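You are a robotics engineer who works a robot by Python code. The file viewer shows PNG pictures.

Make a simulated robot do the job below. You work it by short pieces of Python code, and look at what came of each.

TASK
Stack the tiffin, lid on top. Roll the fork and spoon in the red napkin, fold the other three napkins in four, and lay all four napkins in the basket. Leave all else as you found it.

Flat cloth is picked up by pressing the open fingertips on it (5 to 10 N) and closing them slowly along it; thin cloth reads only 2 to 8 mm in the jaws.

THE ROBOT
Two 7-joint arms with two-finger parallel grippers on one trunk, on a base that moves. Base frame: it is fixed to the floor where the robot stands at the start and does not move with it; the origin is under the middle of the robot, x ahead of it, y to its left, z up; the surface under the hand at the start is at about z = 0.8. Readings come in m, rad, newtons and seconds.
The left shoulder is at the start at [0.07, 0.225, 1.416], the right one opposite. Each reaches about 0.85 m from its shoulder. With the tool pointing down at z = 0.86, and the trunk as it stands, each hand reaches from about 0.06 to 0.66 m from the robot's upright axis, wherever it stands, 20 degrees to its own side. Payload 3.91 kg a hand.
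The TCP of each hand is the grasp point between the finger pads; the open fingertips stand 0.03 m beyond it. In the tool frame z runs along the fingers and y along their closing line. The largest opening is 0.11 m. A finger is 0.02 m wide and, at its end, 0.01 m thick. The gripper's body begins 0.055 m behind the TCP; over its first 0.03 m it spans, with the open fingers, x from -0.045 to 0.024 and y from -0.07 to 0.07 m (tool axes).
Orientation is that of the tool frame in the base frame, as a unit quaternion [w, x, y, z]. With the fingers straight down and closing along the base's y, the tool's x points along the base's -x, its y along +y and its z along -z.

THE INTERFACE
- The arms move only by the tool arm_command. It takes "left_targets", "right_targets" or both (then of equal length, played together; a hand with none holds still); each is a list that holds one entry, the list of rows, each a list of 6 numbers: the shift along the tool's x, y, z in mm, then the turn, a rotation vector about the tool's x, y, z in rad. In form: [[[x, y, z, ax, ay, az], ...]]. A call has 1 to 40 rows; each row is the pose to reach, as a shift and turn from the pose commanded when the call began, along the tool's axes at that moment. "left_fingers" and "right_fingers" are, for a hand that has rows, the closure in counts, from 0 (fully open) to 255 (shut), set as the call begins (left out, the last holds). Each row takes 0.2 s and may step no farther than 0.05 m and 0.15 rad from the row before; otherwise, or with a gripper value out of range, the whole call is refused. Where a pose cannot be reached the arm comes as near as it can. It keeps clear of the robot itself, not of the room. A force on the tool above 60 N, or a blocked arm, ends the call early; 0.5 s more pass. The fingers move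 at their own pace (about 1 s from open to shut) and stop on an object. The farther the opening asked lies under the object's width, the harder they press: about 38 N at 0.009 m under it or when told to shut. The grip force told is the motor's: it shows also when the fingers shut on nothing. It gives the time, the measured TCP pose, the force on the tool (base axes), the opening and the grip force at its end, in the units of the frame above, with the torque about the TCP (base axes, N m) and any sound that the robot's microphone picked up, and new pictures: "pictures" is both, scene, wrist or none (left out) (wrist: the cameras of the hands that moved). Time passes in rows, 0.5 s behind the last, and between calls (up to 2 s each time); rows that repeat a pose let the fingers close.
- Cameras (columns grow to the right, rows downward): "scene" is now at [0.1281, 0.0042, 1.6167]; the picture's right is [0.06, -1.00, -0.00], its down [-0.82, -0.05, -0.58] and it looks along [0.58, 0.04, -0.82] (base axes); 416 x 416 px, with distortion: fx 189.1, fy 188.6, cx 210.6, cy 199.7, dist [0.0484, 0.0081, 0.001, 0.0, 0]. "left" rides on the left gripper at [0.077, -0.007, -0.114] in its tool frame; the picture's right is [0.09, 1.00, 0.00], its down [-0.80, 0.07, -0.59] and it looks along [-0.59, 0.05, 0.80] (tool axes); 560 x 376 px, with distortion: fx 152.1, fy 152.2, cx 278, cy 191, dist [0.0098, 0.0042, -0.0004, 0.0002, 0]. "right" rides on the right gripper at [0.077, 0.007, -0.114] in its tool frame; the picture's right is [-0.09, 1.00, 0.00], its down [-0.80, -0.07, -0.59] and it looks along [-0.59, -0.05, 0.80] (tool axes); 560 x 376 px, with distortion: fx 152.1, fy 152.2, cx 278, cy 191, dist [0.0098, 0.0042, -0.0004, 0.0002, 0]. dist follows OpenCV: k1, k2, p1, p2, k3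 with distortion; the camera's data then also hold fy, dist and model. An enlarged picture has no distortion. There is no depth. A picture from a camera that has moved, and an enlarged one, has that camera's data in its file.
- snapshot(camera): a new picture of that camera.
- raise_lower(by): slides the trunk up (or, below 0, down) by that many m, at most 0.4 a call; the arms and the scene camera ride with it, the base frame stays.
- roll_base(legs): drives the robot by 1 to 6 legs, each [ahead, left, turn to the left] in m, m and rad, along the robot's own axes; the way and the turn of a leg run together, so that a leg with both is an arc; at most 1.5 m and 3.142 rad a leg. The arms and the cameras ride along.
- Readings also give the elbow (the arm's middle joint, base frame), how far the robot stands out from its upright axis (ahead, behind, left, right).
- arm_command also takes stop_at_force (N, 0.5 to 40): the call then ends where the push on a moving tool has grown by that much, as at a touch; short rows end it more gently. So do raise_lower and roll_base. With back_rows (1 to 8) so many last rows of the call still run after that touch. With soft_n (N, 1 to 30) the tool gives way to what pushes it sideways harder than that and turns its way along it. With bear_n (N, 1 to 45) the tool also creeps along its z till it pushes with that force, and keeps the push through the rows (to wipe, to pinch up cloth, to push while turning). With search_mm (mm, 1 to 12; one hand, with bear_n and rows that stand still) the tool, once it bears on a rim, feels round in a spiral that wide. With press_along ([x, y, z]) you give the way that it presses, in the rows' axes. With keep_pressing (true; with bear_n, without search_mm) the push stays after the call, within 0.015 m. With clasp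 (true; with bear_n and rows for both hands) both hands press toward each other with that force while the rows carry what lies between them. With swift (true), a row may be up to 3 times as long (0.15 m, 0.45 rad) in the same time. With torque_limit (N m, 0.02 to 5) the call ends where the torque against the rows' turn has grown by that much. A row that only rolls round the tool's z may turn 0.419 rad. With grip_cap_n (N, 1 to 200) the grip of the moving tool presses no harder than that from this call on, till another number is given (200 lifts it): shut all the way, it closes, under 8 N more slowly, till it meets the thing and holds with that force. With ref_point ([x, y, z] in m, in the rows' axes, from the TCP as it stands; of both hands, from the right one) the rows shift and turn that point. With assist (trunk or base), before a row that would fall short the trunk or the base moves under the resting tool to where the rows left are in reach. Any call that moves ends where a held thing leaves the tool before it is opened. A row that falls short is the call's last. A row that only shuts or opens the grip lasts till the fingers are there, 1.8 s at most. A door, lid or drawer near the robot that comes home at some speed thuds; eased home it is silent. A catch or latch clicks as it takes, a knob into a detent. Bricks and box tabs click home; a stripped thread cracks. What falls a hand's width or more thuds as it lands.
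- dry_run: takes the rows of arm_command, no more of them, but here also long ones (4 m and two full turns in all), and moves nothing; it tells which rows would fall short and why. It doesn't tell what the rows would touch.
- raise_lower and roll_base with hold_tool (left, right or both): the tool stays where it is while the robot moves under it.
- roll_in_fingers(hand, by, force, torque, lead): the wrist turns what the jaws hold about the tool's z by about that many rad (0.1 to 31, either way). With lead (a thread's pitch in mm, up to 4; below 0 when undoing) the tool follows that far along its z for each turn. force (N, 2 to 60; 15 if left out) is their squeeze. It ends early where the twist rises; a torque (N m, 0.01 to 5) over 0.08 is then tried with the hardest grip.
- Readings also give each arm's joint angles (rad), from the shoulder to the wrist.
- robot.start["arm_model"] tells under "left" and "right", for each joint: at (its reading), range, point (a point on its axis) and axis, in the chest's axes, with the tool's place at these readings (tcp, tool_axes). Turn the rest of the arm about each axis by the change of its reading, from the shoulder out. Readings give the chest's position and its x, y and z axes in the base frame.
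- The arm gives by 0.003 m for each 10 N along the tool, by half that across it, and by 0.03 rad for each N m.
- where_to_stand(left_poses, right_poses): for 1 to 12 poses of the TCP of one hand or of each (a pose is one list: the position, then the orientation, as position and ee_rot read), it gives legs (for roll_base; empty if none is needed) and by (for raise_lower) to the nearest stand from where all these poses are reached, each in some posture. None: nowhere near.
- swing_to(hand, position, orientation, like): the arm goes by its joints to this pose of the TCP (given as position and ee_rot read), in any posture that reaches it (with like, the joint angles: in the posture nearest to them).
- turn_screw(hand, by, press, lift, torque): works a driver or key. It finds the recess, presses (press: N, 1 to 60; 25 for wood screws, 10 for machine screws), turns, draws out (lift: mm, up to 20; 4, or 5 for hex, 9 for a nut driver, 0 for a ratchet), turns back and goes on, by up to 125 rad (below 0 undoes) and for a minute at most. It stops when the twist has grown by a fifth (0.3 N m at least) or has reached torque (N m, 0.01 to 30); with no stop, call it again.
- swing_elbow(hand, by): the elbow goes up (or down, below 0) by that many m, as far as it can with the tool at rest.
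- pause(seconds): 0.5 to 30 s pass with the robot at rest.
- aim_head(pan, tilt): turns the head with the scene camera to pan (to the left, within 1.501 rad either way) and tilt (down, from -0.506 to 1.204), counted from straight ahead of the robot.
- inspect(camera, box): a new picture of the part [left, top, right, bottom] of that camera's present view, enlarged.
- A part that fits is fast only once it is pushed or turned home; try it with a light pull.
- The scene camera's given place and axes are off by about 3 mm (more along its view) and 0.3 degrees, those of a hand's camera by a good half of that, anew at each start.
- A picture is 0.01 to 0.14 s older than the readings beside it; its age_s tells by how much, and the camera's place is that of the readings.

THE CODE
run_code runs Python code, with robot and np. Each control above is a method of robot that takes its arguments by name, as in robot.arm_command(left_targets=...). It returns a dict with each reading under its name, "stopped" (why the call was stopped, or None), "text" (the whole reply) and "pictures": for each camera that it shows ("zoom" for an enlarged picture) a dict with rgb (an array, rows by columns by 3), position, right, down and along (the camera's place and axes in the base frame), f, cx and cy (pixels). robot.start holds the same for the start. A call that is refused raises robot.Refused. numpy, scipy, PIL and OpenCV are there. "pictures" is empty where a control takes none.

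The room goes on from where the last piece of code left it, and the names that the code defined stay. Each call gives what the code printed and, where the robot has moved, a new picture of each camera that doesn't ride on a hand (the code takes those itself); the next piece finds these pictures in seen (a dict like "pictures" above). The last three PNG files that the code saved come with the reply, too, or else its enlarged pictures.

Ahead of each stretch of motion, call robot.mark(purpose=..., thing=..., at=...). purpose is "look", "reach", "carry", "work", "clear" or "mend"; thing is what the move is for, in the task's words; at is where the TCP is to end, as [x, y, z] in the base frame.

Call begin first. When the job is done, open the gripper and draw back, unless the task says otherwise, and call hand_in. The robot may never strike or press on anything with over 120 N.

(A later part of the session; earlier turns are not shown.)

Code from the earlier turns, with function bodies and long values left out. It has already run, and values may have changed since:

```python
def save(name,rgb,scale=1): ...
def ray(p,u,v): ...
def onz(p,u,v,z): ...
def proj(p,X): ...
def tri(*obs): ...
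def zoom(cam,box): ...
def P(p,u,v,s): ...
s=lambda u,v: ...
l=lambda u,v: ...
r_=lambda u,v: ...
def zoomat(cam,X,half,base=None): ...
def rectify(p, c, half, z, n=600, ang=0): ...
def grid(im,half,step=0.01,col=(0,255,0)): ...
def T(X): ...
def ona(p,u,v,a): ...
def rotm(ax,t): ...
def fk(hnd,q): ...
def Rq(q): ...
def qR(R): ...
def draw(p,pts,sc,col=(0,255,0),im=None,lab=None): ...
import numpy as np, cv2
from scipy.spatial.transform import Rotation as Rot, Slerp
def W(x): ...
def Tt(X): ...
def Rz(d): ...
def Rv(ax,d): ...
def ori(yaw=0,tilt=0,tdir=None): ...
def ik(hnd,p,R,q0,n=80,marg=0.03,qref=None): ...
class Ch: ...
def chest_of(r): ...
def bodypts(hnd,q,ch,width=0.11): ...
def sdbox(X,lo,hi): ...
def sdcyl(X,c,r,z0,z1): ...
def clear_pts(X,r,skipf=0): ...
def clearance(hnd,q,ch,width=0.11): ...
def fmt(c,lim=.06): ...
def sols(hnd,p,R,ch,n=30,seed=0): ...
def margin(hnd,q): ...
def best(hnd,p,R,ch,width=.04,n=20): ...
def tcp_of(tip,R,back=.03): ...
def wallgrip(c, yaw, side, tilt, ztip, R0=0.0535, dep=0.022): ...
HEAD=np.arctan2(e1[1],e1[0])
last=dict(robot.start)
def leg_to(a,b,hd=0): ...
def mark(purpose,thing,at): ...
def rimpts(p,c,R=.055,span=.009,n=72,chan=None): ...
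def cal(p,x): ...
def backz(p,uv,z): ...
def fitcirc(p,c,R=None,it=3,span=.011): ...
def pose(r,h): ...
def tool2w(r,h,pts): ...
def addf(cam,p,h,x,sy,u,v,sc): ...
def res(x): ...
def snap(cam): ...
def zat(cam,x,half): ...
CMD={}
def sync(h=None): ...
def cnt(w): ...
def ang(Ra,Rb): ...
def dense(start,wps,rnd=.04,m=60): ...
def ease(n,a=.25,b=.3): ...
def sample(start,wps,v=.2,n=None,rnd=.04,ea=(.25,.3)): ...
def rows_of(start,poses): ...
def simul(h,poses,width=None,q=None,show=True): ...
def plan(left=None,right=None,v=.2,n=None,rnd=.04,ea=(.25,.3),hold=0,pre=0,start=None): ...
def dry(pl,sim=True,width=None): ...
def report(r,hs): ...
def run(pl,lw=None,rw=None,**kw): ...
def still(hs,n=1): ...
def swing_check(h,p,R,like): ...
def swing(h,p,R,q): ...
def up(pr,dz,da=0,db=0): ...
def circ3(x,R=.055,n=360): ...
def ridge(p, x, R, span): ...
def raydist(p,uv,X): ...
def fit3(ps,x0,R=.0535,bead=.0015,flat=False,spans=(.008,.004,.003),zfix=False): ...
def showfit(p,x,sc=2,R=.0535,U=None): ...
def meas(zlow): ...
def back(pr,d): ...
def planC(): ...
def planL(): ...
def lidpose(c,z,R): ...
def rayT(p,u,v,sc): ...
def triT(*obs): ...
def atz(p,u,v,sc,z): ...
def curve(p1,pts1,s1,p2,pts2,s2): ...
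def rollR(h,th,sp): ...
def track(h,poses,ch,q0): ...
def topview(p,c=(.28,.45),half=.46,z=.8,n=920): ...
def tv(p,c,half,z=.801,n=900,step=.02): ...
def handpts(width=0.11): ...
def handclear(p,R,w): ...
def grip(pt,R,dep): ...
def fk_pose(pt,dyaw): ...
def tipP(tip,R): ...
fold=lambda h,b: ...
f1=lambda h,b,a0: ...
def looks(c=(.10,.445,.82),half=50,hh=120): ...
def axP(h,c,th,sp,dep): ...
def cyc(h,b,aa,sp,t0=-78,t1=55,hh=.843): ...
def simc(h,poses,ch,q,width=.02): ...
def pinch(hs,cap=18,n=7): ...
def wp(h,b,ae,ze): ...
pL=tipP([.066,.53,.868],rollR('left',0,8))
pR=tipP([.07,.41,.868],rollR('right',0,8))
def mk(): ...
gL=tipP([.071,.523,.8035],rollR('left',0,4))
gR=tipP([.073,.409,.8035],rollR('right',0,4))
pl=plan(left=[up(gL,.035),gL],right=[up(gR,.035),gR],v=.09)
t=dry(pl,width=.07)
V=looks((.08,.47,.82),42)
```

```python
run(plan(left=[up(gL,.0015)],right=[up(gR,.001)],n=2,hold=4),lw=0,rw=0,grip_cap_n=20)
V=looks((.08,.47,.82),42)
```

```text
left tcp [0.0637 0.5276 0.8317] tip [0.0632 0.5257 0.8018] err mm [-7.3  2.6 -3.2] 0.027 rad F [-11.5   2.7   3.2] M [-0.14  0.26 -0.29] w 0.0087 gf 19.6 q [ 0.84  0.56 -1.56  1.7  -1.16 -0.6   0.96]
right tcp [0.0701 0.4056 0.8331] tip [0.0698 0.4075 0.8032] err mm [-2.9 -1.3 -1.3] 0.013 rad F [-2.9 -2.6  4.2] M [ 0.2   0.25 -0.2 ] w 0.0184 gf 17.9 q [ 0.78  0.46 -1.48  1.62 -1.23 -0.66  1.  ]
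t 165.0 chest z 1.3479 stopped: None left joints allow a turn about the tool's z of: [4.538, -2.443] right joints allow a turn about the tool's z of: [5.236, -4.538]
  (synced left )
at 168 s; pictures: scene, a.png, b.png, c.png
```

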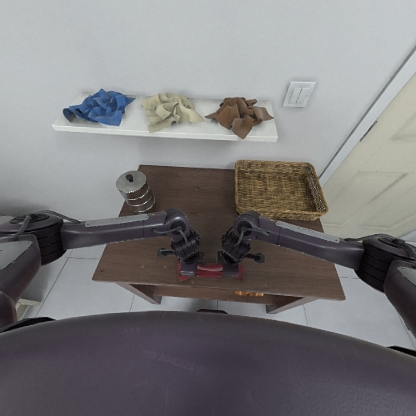

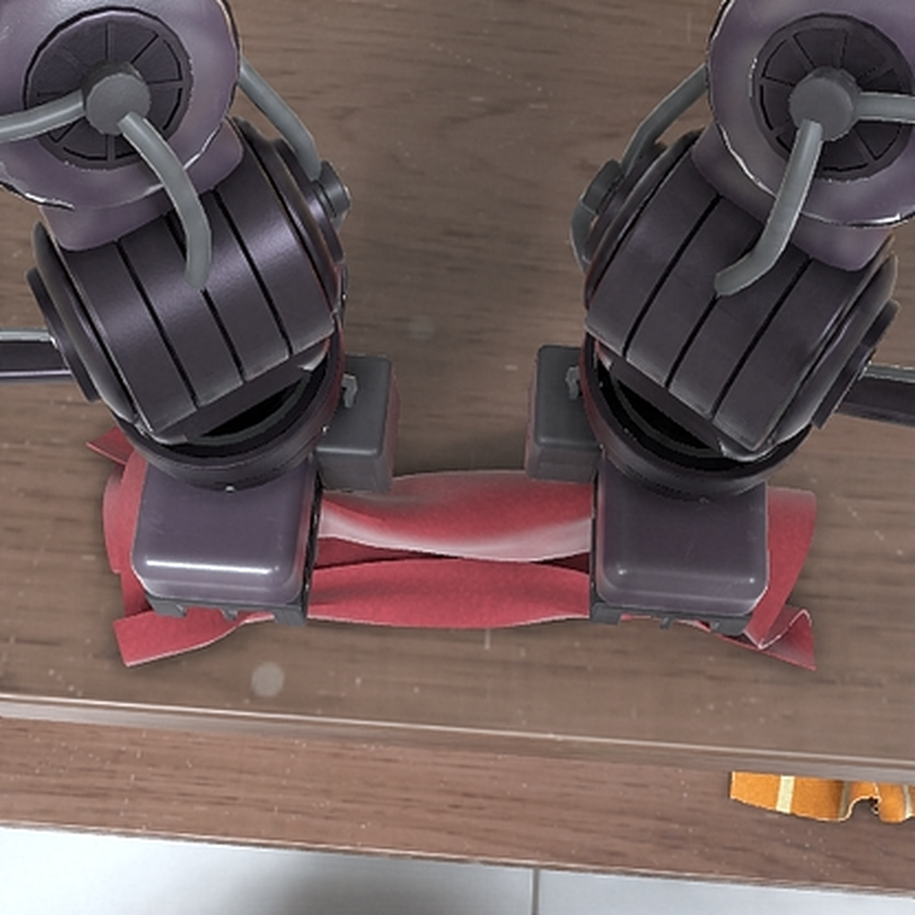

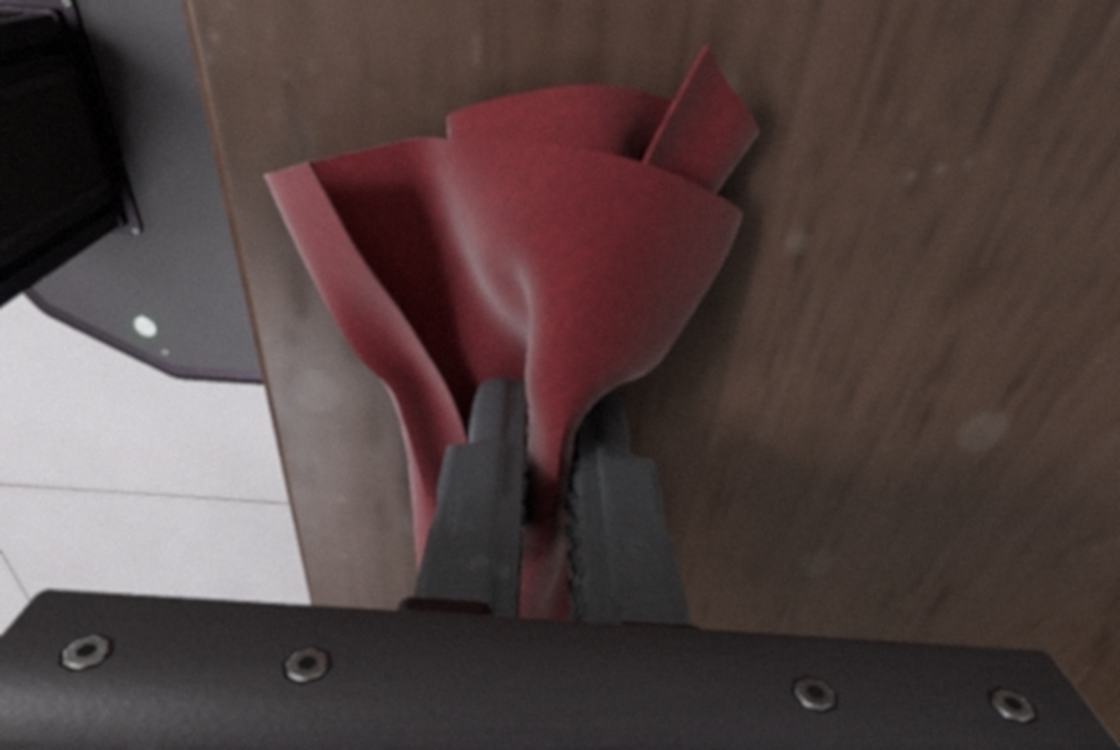

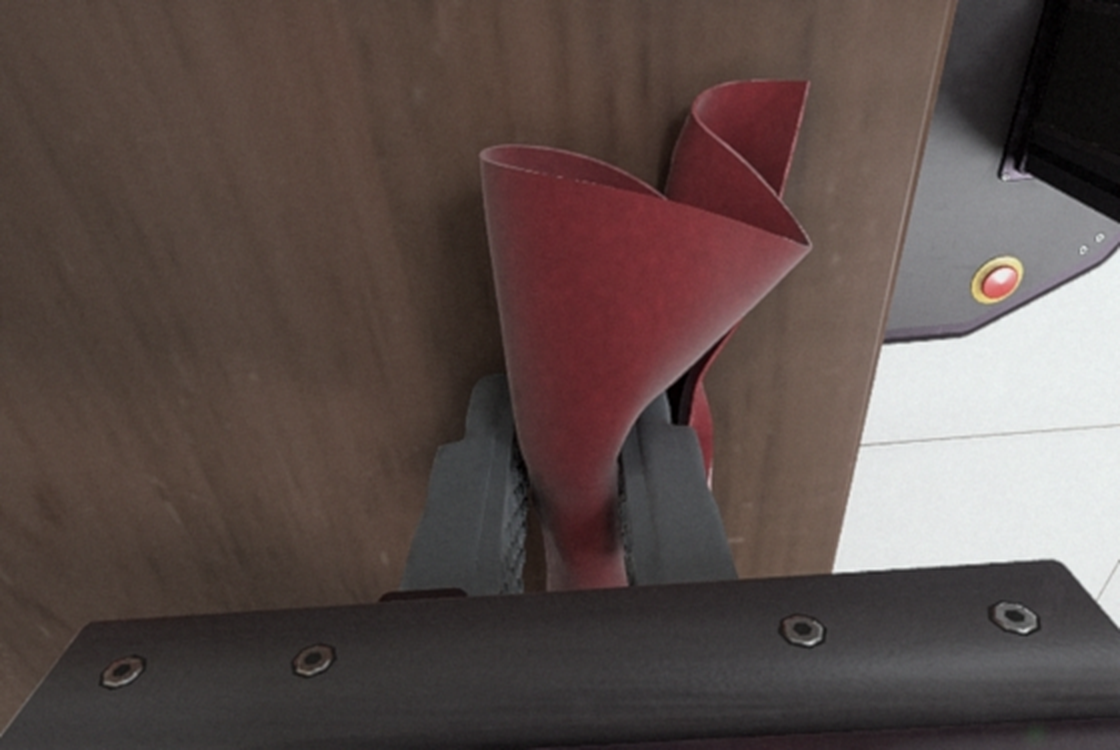

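```python
CMD['left']=up(gL,.0015)
def run(pl,lw=None,rw=None,**kw):
    a={k+'_targets':[rows_of(CMD[k],ps)] for k,ps in pl.items()}
    if lw is not None: a['left_fingers']=cnt(lw)
    if rw is not None: a['right_fingers']=cnt(rw)
    r=robot.arm_command(**a,**kw); last.update(r)
    for k,ps in pl.items(): CMD[k]=ps[-1]
    report(r,pl.keys())
    for k in pl:
        p,R=pose(r,k); F=np.linalg.norm(r[k+'_ft_force']); e=p-CMD[k][0]
        if r['stopped'] or 'bear_n' in kw or 'soft_n' in kw: sync(k); print('  (synced',k,')')
        elif F<4 and 'short' not in r['text']:
            CMD[k]=(CMD[k][0]+.6*e*(np.linalg.norm(e)>.0012), CMD[k][1]@Rot.from_rotvec(.5*Rot.from_matrix(CMD[k][1].T@R).as_rotvec()*(ang(R,CMD[k][1])>.006)).as_matrix())
    return r
mark('carry','red napkin',[.1,.41,.93])
pl=plan(left=[up(gL,.02,-.005),up(gL,.06,.01),up(gL,.085,.035)],right=[up(gR,.02,-.002),up(gR,.06,.013),up(gR,.085,.038)],v=.08); t=dry(pl); assert 'every' in t
run(pl)
V=looks((.11,.47,.88),46,150)
```

```text
sim left 8 rows err 0.0002 margin 0.05 {'table': 0.011} q [ 0.99  0.55 -1.44  1.78 -1.41 -0.49  1.13]
 sim right 8 rows err 0.0002 margin 0.03 {'table': 0.011} q [ 0.98  0.45 -1.43  1.7  -1.44 -0.51  1.16]
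 dry: every row is in reach
left tcp [0.1009 0.527  0.9147] tip [0.1004 0.5251 0.8848] err mm [-5.1  1.9 -3.7] 0.024 rad F [-12.4   2.3   0.8] M [-0.04  0.28 -0.31] w 0.0085 gf 18.1 q [ 1.16  0.56 -1.67  1.82 -1.28 -0.38  1.19]
right tcp [0.1084 0.4047 0.9142] tip [0.108  0.4067 0.8843] err mm [-2.6 -2.2 -4.2] 0.014 rad F [-6.7 -3.1 -2.4] M [ 0.04  0.04 -0.06] w 0.0181 gf 18.5 q [ 1.18  0.45 -1.68  1.75 -1.28 -0.37  1.25]
t 170.3 chest z 1.3481 stopped: None left joints allow a turn about the tool's z of: [4.538, -1.745] right joints allow a turn about the tool's z of: [1.745, -4.712]
at 173 s; pictures: scene, a.png, b.png, c.png
```

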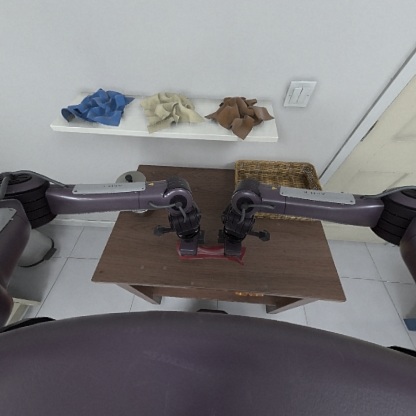

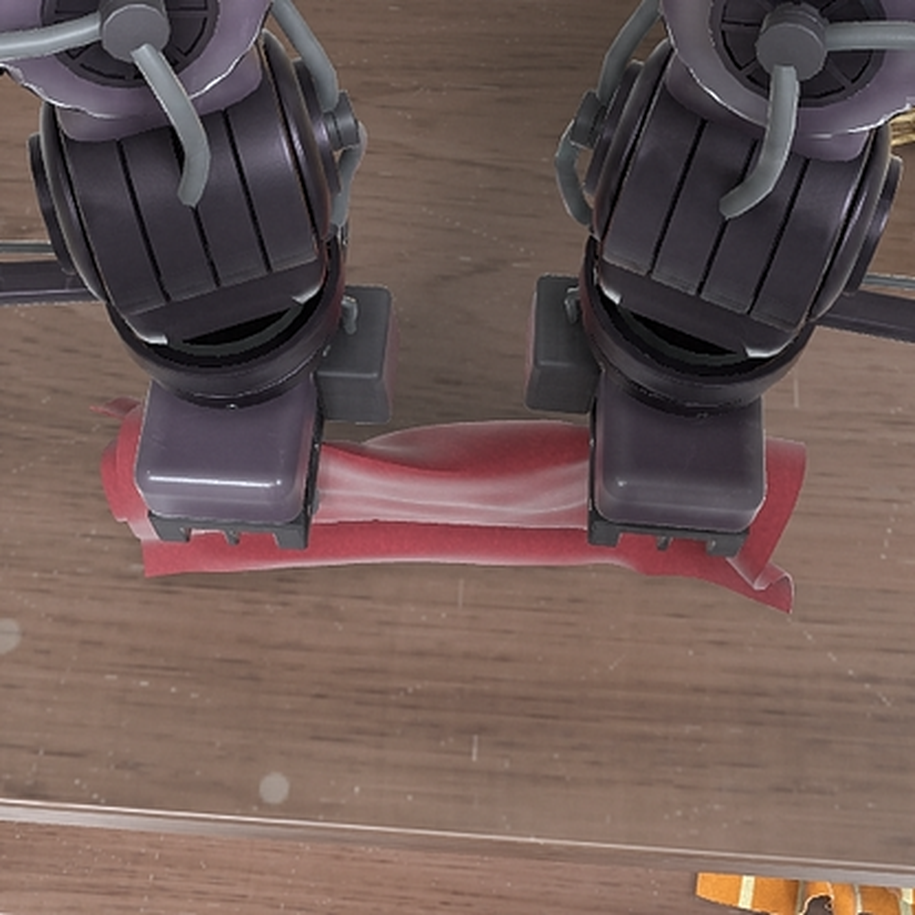

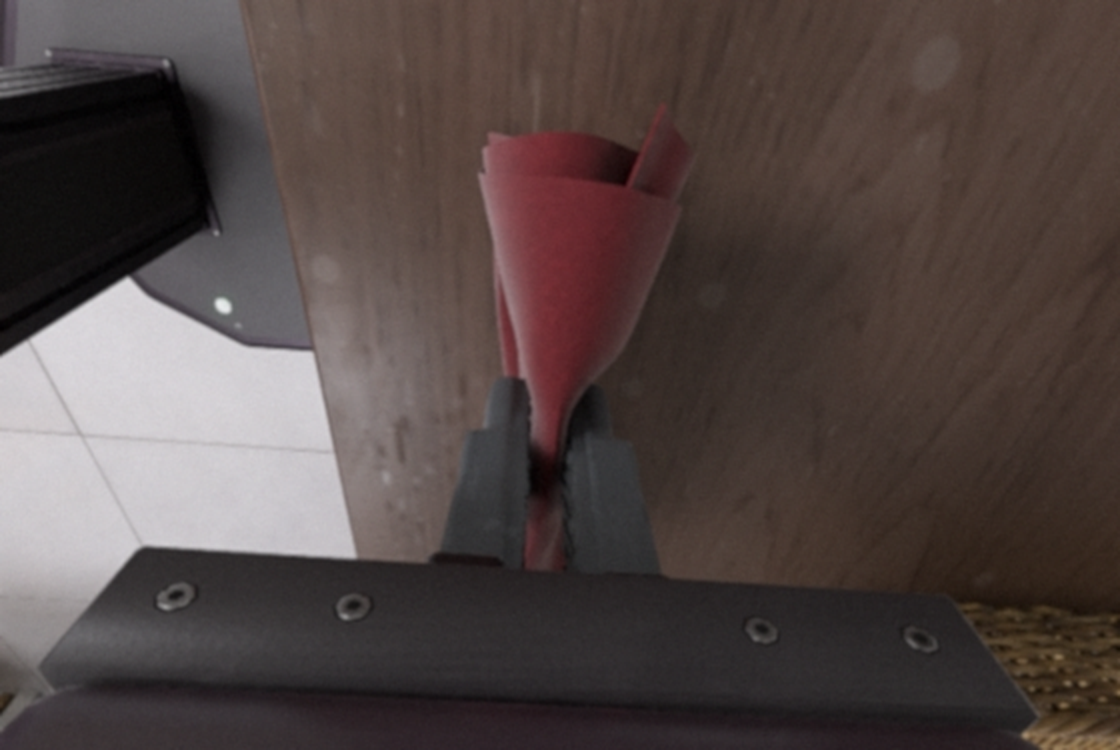

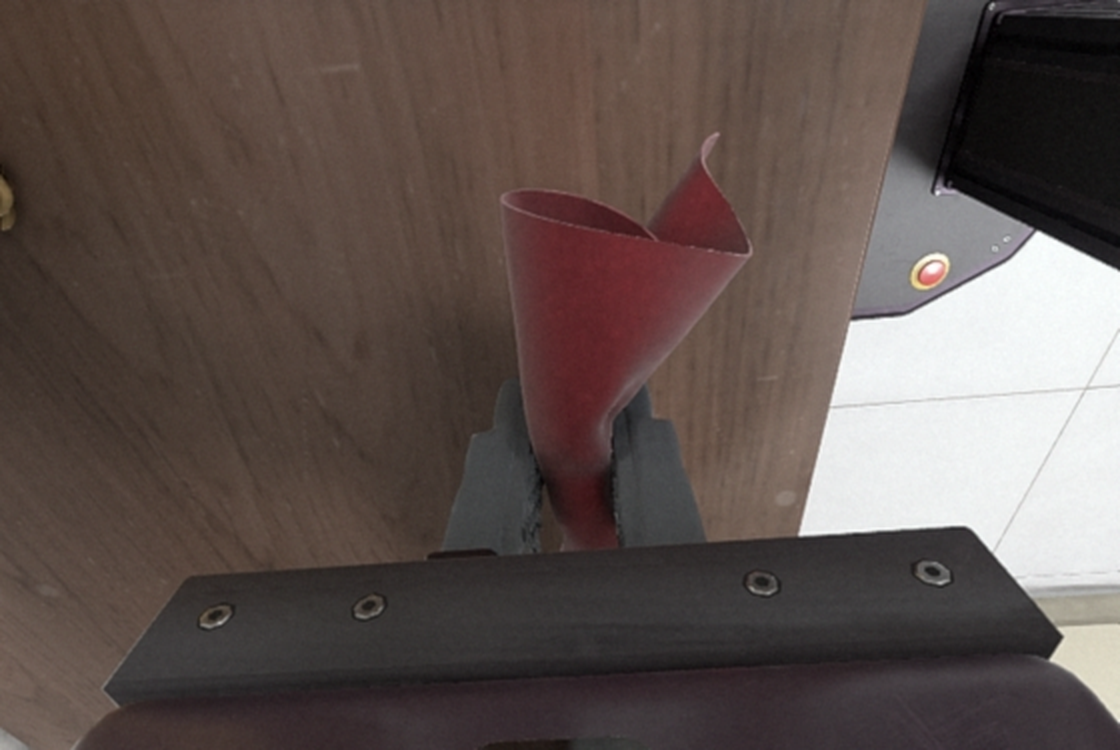

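```python
def pathroll(h,b,da):
    return [tipP([.17+da,b,.945],rollR(h,-5,4)),tipP([.33+da,b,.95],rollR(h,-14,4)),tipP([.378+da,b,.895],rollR(h,-10,4)),tipP([.38+da,b,.852],rollR(h,-3,4)),tipP([.362+da,b,.826],rollR(h,3,4)),tipP([.348+da,b,.815],rollR(h,7,4))]
c0=chest_of(last)
for ca,cz in ((-.265,1.26),(-.265,1.2),(-.25,1.24),(-.25,1.18)):
    ch=Ch([ca,.18,cz],c0.R); db=.18-c0.p[1]; out=[]
    for h,b in (('left',.523-.289),('right',.409-.289)):
        st_=up(CMD[h],0,ca-c0.p[0],db); q,_=ik(h,*ch.to(*st_),np.array(last[h+'_joint angles']))
        out.append(simc(h,sample(st_,pathroll(h,b,.002 if h=='right' else 0),v=.3),ch,q))
    print(ca,cz,out)
zb=zat('scene',[.43,.19,.82],52); save('a.png',tv(zb,(.43,.19),.22,z=.808))
```

```text
-0.265 1.26 [(0.012, 0.03, {'table': 0.015, 'shelf': 0.006, 'basket': 0.005}, array([ 1.3, -0.3, -2.5,  0.2, -1.1,  0.9,  0.8])), (0.0103, 0.03, {'table': 0.015, 'basket': 0.007}, array([ 1.3, -0.3, -2.5,  0.2, -1. ,  0.9,  0.8]))]
-0.265 1.2 [(0.0001, 0.03, {'table': 0.012, 'shelf': 0.002, 'basket': 0.004}, array([ 1.5, -0.3, -2.5,  0.3, -1.1,  1. ,  0.8])), (0.0002, 0.03, {'table': 0.012, 'basket': 0.004}, array([ 1.5, -0.2, -2.5,  0.3, -1.2,  0.9,  0.8]))]
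-0.25 1.24 [(0.0002, 0.03, {'table': 0.012, 'shelf': -0.01, 'basket': 0.004}, array([ 1.4, -0.2, -2.4,  0.3, -1.2,  0.8,  0.7])), (0.0002, 0.03, {'table': 0.012, 'basket': 0.004}, array([ 1.4, -0.2, -2.4,  0.3, -1.2,  0.8,  0.7]))]
-0.25 1.18 [(0.0001, 0.03, {'table': 0.012, 'shelf': -0.002, 'basket': 0.004}, array([ 1.5, -0.2, -2.1,  0.4, -1.4,  0.6,  0.6])), (0.0001, 0.03, {'table': 0.012, 'basket': 0.004}, array([ 1.5, -0.1, -2.1,  0.4, -1.4,  0.6,  0.6]))]
at 175 s; pictures: a.png
```

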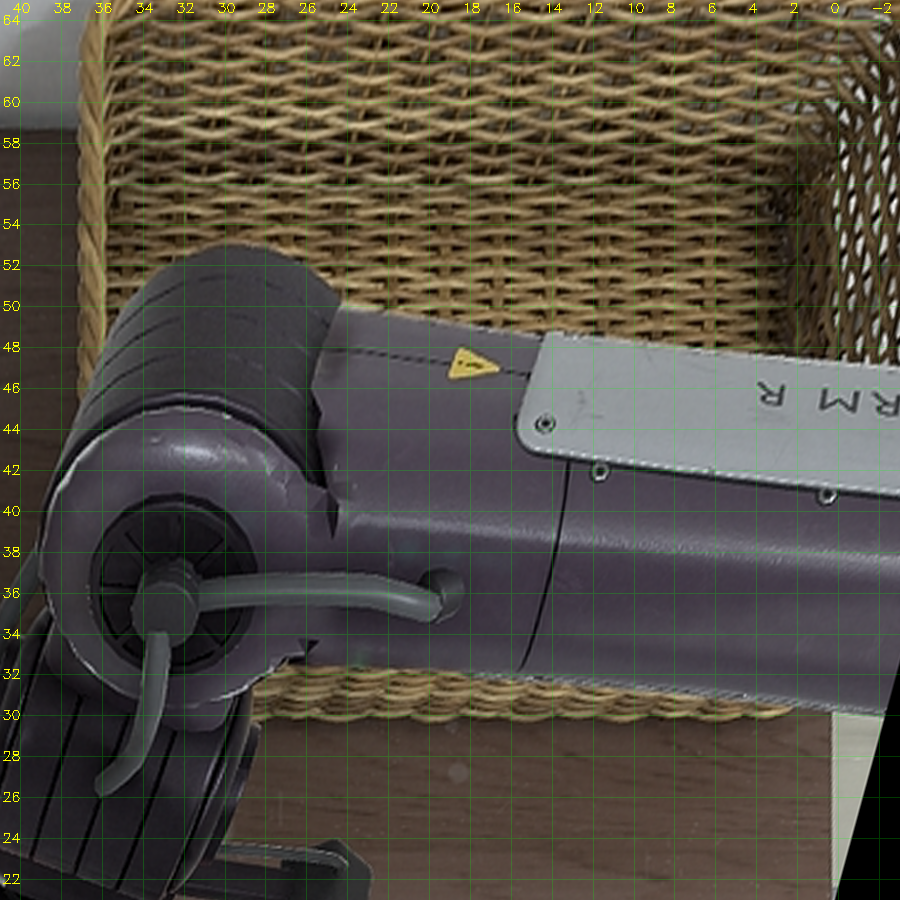

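```python
def pathroll(h,b,da):
    return [tipP([.2+da,b,.925],rollR(h,-15,4)),tipP([.33+da,b,.922],rollR(h,-24,4)),tipP([.382+da,b,.885],rollR(h,-20,4)),tipP([.384+da,b,.85],rollR(h,-13,4)),tipP([.366+da,b,.826],rollR(h,-4,4)),tipP([.354+da,b,.816],rollR(h,2,4))]
for ca,cb,cz in ((-.265,.165,1.22),(-.255,.165,1.24),(-.255,.165,1.2),(-.255,.15,1.22)):
    ch=Ch([ca,cb,cz],c0.R); db=cb-c0.p[1]; out=[]
    for h,b in (('left',.523-.302),('right',.409-.302)):
        st_=up(CMD[h],0,ca-c0.p[0],db); q,_=ik(h,*ch.to(*st_),np.array(last[h+'_joint angles']))
        out.append(simc(h,sample(st_,pathroll(h,b,.002 if h=='right' else 0),v=.3),ch,q))
    print(ca,cb,cz,out)
print(c0.p)
```

```text
-0.265 0.165 1.22 [(0.0002, 0.04, {'table': 0.015, 'shelf': 0.012, 'basket': 0.007}, array([ 1.4, -0.2, -2.1,  0.2, -1.3,  0.5,  0.6])), (0.0002, 0.04, {'table': 0.015, 'basket': 0.007}, array([ 1.4, -0.2, -2.1,  0.2, -1.3,  0.5,  0.6]))]
-0.255 0.165 1.24 [(0.0002, 0.04, {'table': 0.015, 'shelf': 0.007, 'basket': 0.007}, array([ 1.4, -0.2, -1.9,  0.3, -1.3,  0.3,  0.5])), (0.0001, 0.04, {'table': 0.015, 'basket': 0.007}, array([ 1.4, -0.1, -1.9,  0.3, -1.3,  0.3,  0.5]))]
-0.255 0.165 1.2 [(0.0002, 0.04, {'table': 0.015, 'shelf': 0.013, 'basket': 0.007}, array([ 1.5, -0. , -1.9,  0.5, -1.3,  0.3,  0.6])), (0.0002, 0.04, {'table': 0.015, 'basket': 0.007}, array([ 1.5, -0. , -1.9,  0.5, -1.3,  0.3,  0.6]))]
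-0.255 0.15 1.22 [(0.0002, 0.04, {'table': 0.015, 'shelf': 0.01, 'basket': 0.007}, array([ 1.4, -0. , -1.8,  0.5, -1.3,  0.2,  0.6])), (0.0002, 0.04, {'table': 0.015, 'basket': 0.007}, array([ 1.4, -0.2, -1.9,  0.3, -1.3,  0.3,  0.6]))]
[-0.2655  0.4492  1.3481]
at 175 s; pictures: none, as the robot has not moved
```

```python
mark('carry','red napkin',[.356,.107,.846])
def shift_cmd(r0,r1):
    c0,c1=chest_of(r0),chest_of(r1); D=c1.R@c0.R.T
    for h in CMD: CMD[h]=(c1.p+D@(CMD[h][0]-c0.p),D@CMD[h][1])
def drive(a,b,hd=0,**kw):
    r0=dict(last); off={h:(pose(r0,h)[1].T@(CMD[h][0]-pose(r0,h)[0]),pose(r0,h)[1].T@CMD[h][1]) for h in CMD}
    r=robot.roll_base(legs=[leg_to(a,b,hd)],**kw); last.update(r)
    for h in CMD:
        p,R=pose(r,h); CMD[h]=(p+R@off[h][0],R@off[h][1])
    report(r,['left','right']); print('base',Tt(list(r['robot x, y, heading'][:2])+[0]),np.degrees(r['robot x, y, heading'][2]-HEAD)); return r
def lift(by,**kw):
    r0=dict(last); off={h:(pose(r0,h)[1].T@(CMD[h][0]-pose(r0,h)[0]),pose(r0,h)[1].T@CMD[h][1]) for h in CMD}
    r=robot.raise_lower(by=by,**kw); last.update(r)
    for h in CMD:
        p,R=pose(r,h); CMD[h]=(p+R@off[h][0],R@off[h][1])
    report(r,['left','right']); return r
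drive(-.262,.16)
V=looks((.12,.17,.88),46,150)
```

```text
left tcp [0.1138 0.2368 0.9157] tip [0.1135 0.2347 0.8858] err mm [-5.1  1.9 -3.8] 0.024 rad F [-4.  -0.2  1. ] M [-0.11 -0.04 -0.22] w 0.0059 gf 21.9 q [ 1.17  0.56 -1.67  1.82 -1.28 -0.38  1.19]
right tcp [0.1199 0.1179 0.9154] tip [0.1198 0.12   0.8855] err mm [-2.6 -2.1 -4.3] 0.014 rad F [ 4.1  0.6 -1.6] M [-0.07  0.2   0.  ] w 0.017 gf 18.0 q [ 1.18  0.45 -1.68  1.75 -1.28 -0.37  1.26]
t 184.8 chest z 1.348 stopped: None
base [-0.2588  0.1627  0.    ] -0.11990313459582641
at 185 s; pictures: scene, a.png, b.png, c.png
```

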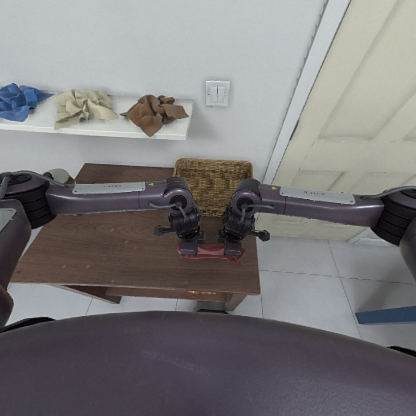

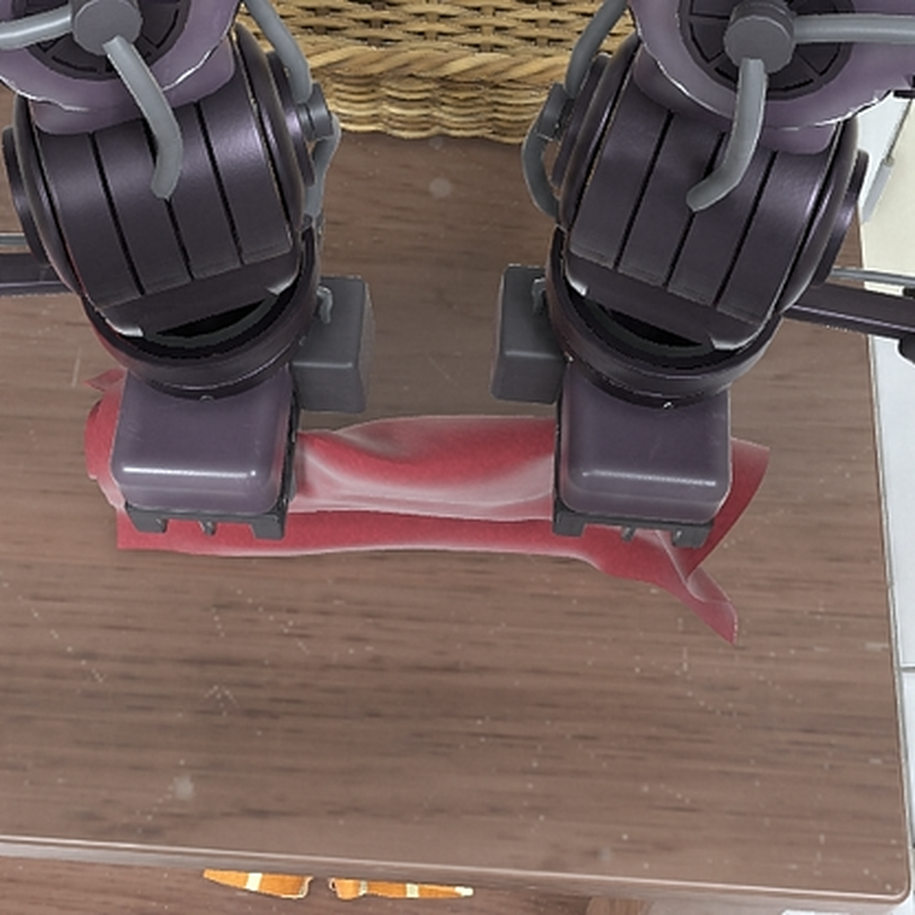

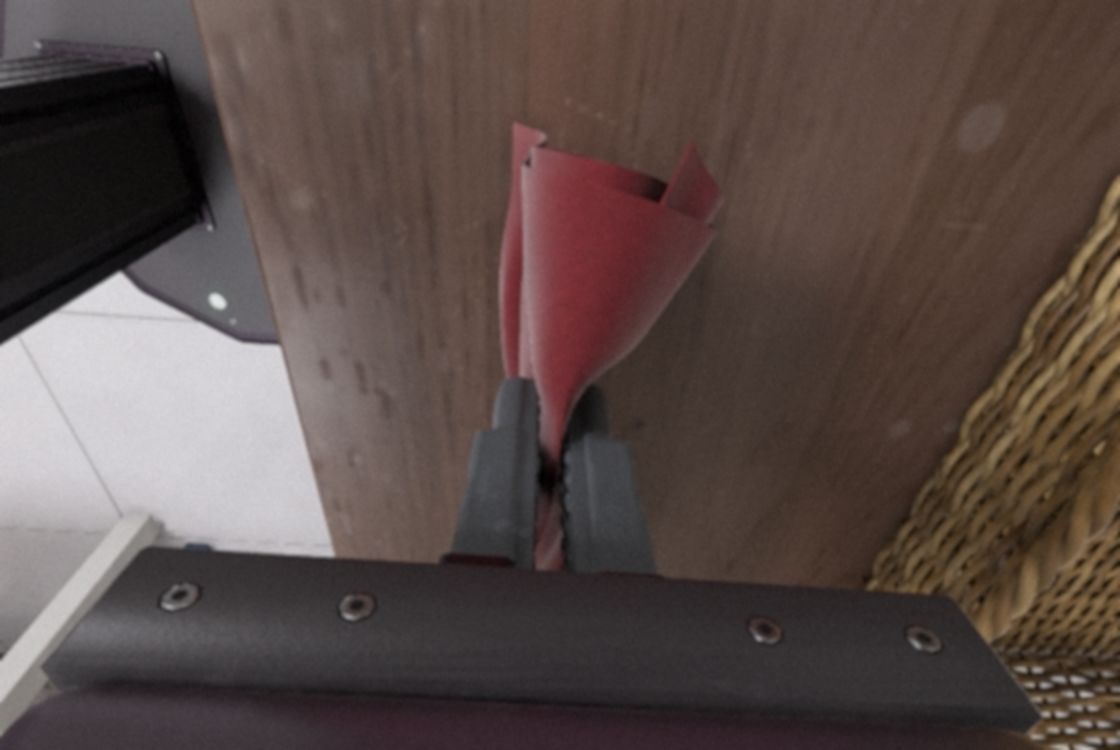

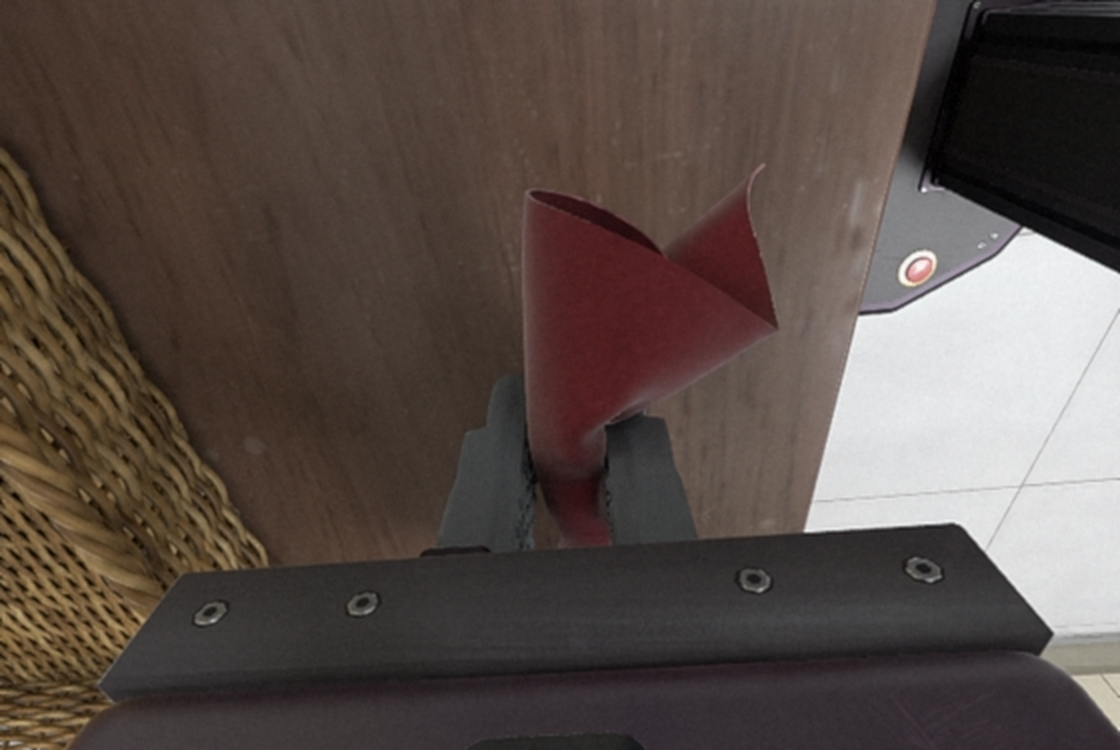

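```python
sync()
lift(-.14,hold_tool='both'); sync()
bL,bR=CMD['left'][0][1]-.002,CMD['right'][0][1]+.002; daR=CMD['right'][0][0]-CMD['left'][0][0]-.002; print(bL,bR,daR)
def pathroll(h,b,da):
    return [tipP([.2+da,b,.925],rollR(h,-15,4)),tipP([.325+da,b,.92],rollR(h,-27,4)),tipP([.378+da,b,.883],rollR(h,-25,4)),tipP([.382+da,b,.85],rollR(h,-18,4)),tipP([.366+da,b,.826],rollR(h,-7,4)),tipP([.354+da,b,.816],rollR(h,0,4))]
sh=-.012
pl=plan(left=pathroll('left',bL+sh,0),right=pathroll('right',bR+sh,daR),v=.13,rnd=.03); t=dry(pl)
ch=chest_of(last); q=np.array(last['left_joint angles'])
for i,(p,R) in enumerate(pl['left']):
    q,e=ik('left',*ch.to(p,R),q); print(i,np.round(p+R[:,2]*.03,3),fmt(clearance('left',q,ch,.008),.05),np.round(q,2))
```

```text
left tcp [0.1135 0.2369 0.916 ] tip [0.1132 0.2349 0.8861] err mm [0. 0. 0.] 0.000 rad F [-2.9 -0.1  0.2] M [-0.21 -0.02 -0.1 ] w 0.0058 gf 21.3 q [ 1.53  0.59 -1.62  2.07 -1.46 -0.05  1.45]
right tcp [0.1205 0.1183 0.9159] tip [0.1204 0.1203 0.886 ] err mm [0. 0. 0.] 0.000 rad F [ 3.2 -0.1 -0.2] M [ 0.05  0.06 -0.05] w 0.0169 gf 17.3 q [ 1.53  0.48 -1.61  1.99 -1.46 -0.05  1.52]
t 187.7 chest z 1.2065 stopped: None
0.23492746777439222 0.12029110204509633 0.0049240686409611645
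 sim left 21 rows err 0.0002 margin 0.03 {'table': 0.015, 'shelf': 0.015, 'basket': 0.007} q [ 1.47  0.04 -1.81  0.67 -1.3   0.18  0.66]
 sim right 21 rows err 0.0002 margin 0.03 {'table': 0.015, 'basket': 0.007} q [ 1.47 -0.02 -1.84  0.58 -1.3   0.22  0.64]
 dry: every row is in reach
0 [0.121 0.234 0.89 ] {} [ 1.56  0.58 -1.64  2.05 -1.44 -0.05  1.44]
1 [0.132 0.232 0.895] {} [ 1.58  0.57 -1.64  2.04 -1.44 -0.07  1.44]
2 [0.147 0.23  0.901] {} [ 1.59  0.57 -1.64  2.02 -1.43 -0.09  1.43]
3 [0.166 0.228 0.909] {} [ 1.61  0.56 -1.64  2.   -1.43 -0.13  1.43]
4 [0.188 0.225 0.918] {} [ 1.63  0.55 -1.64  1.98 -1.42 -0.17  1.41]
5 [0.213 0.223 0.923] {} [ 1.64  0.53 -1.64  1.93 -1.39 -0.22  1.38]
6 [0.24  0.223 0.923] {'basket': 0.041} [ 1.64  0.52 -1.66  1.87 -1.36 -0.26  1.32]
7 [0.267 0.223 0.922] {'basket': 0.029} [ 1.64  0.51 -1.67  1.8  -1.31 -0.3   1.25]
8 [0.294 0.223 0.921] {'basket': 0.022} [ 1.63  0.5  -1.69  1.73 -1.26 -0.33  1.19]
9 [0.32  0.223 0.917] {'basket': 0.023} [ 1.62  0.48 -1.7   1.65 -1.21 -0.35  1.12]
10 [0.343 0.223 0.907] {'basket': 0.028} [ 1.6   0.45 -1.72  1.55 -1.16 -0.34  1.05]
11 [0.364 0.223 0.893] {'basket': 0.037} [ 1.58  0.4  -1.73  1.44 -1.12 -0.31  0.98]
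12 [0.378 0.223 0.876] {'basket': 0.037} [ 1.56  0.35 -1.74  1.31 -1.1  -0.26  0.92]
13 [0.381 0.223 0.856] {'shelf': 0.035, 'basket': 0.024} [ 1.53  0.3  -1.75  1.18 -1.11 -0.18  0.87]
14 [0.377 0.223 0.843] {'table': 0.039, 'shelf': 0.026, 'basket': 0.018} [ 1.51  0.25 -1.76  1.08 -1.14 -0.1   0.83]
15 [0.372 0.223 0.834] {'table': 0.031, 'shelf': 0.02, 'basket': 0.015} [ 1.5   0.2  -1.76  0.99 -1.18 -0.03  0.8 ]
16 [0.366 0.223 0.827] {'table': 0.025, 'shelf': 0.017, 'basket': 0.012} [ 1.49  0.16 -1.77  0.9  -1.21  0.03  0.76]
17 [0.362 0.223 0.823] {'table': 0.021, 'shelf': 0.016, 'basket': 0.01} [ 1.48  0.12 -1.78  0.83 -1.24  0.08  0.73]
18 [0.358 0.223 0.82 ] {'table': 0.018, 'shelf': 0.015, 'basket': 0.009} [ 1.48  0.09 -1.79  0.76 -1.27  0.13  0.7 ]
19 [0.356 0.223 0.817] {'table': 0.016, 'shelf': 0.016, 'basket': 0.008} [ 1.47  0.06 -1.8   0.7  -1.29  0.16  0.68]
20 [0.354 0.223 0.816] {'table': 0.015, 'shelf': 0.017, 'basket': 0.007} [ 1.47  0.04 -1.81  0.67 -1.3   0.18  0.66]
at 188 s; pictures: scene
```

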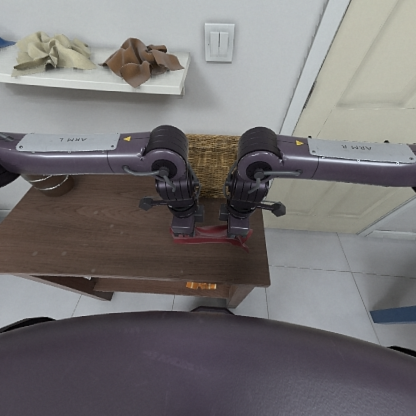

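```python
plA=plan(left=pathroll('left',bL+sh,0)[:3]+[tipP([.382,bL+sh,.858],rollR('left',-20,4))],right=pathroll('right',bR+sh,daR)[:3]+[tipP([.382+daR,bR+sh,.858],rollR('right',-20,4))],v=.14,rnd=.03)
run(plA)
V=looks((.37,.165,.85),44,150); print(fmt(clearance('left',np.array(last['left_joint angles']),chest_of(last),.008)))
```

```text
left tcp [0.372  0.226  0.8866] tip [0.3823 0.2241 0.8585] err mm [0.2 1.  0.5] 0.012 rad F [-5.3 -2.4 -0.2] M [ 0.3   0.09 -0.23] w 0.0062 gf 23.4 q [ 1.64  0.29 -1.93  1.26 -1.01 -0.1   0.97]
right tcp [0.378  0.1071 0.8866] tip [0.3884 0.1092 0.8585] err mm [1.3 0.9 0.5] 0.007 rad F [6.  0.9 1.7] M [-0.03  0.22 -0.03] w 0.0168 gf 18.6 q [ 1.64  0.26 -1.94  1.22 -1.   -0.08  0.98]
t 191.3 chest z 1.2088 stopped: None left joints allow a turn about the tool's z of: [4.363, -5.061] right joints allow a turn about the tool's z of: [4.887, -4.363]
{'table': 0.056, 'shelf': 0.047, 'basket': 0.027}
at 193 s; pictures: scene, a.png, b.png, c.png
```

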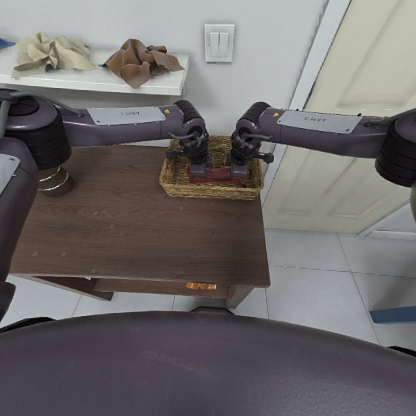

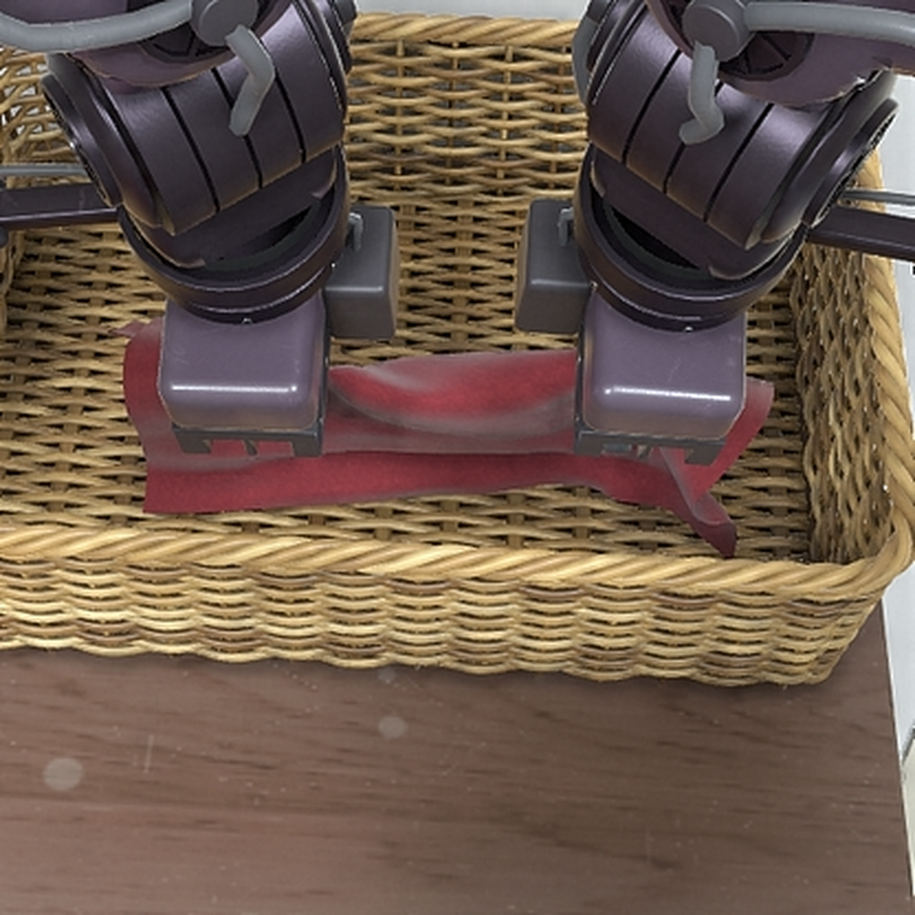

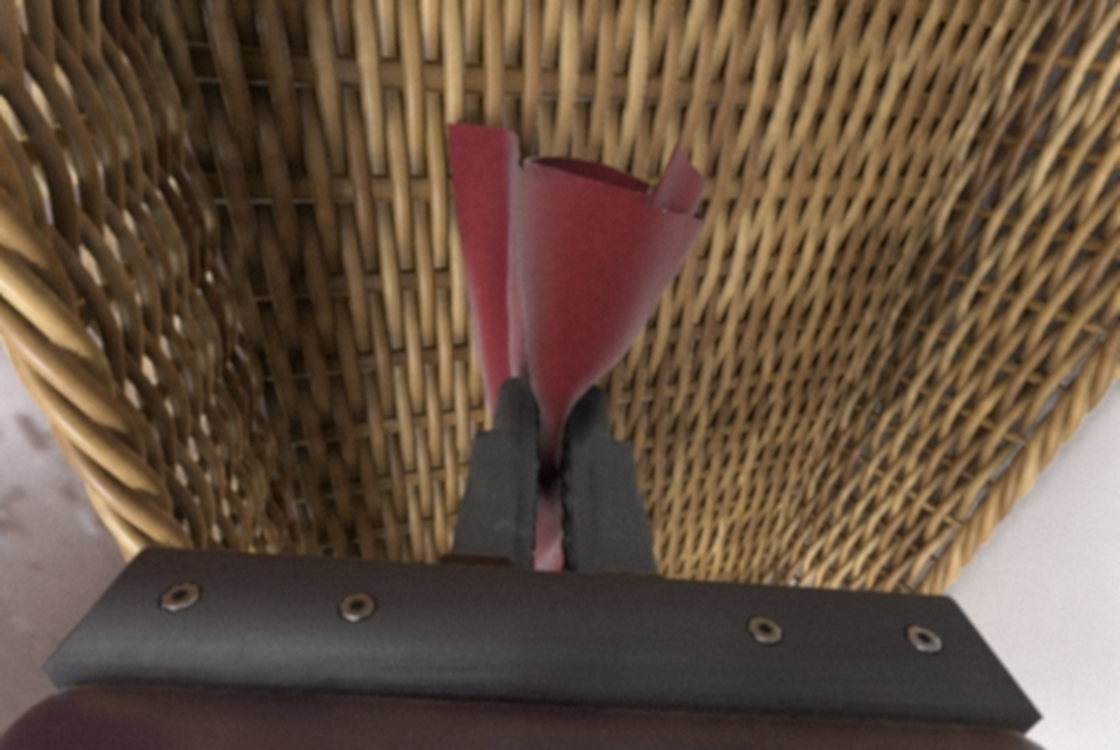

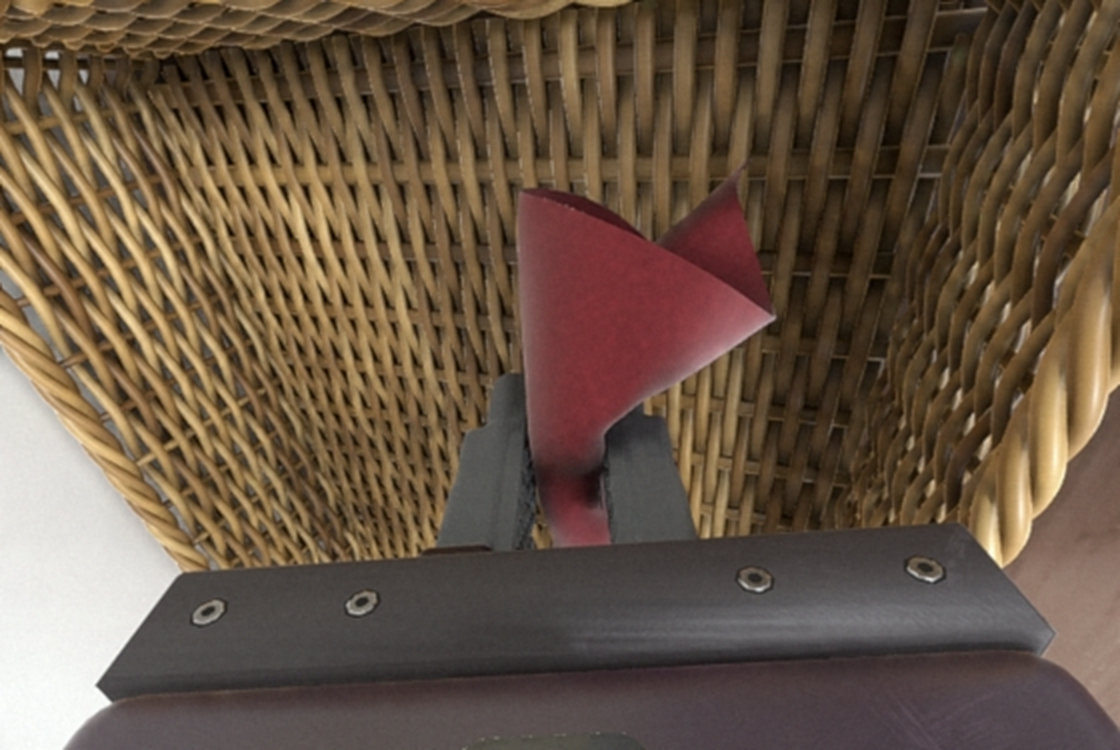

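```python
print(triT((V[0],146,512,2.2),(V[1],449,124,2)),triT((V[0],733,556,2.2),(V[2],745,167,2)))
print(triT((V[0],108,328,2.2),(V[1],680,148,2)),triT((V[0],772,385,2.2),(V[2],522,190,2)))
print(curve(V[0],[(250,507),(300,504)],2.2,V[1],[(449,124),(465,260),(492,410)],2))
save('a.png',snap('left')['rgb'],2.4);save('b.png',snap('right')['rgb'],2.4)
```

```text
(array([0.3655, 0.2842, 0.8092]), [0.0002, 0.0002]) (array([0.3483, 0.0574, 0.8209]), [0.0, 0.0])
(array([0.3892, 0.2937, 0.8857]), [0.0003, 0.0003]) (array([0.3857, 0.0491, 0.8742]), [0.0006, 0.0006])
[[0.3697 0.2434 0.8104 0.    ]
 [0.373  0.224  0.8098 0.    ]]
at 193 s; pictures: a.png, b.png
```

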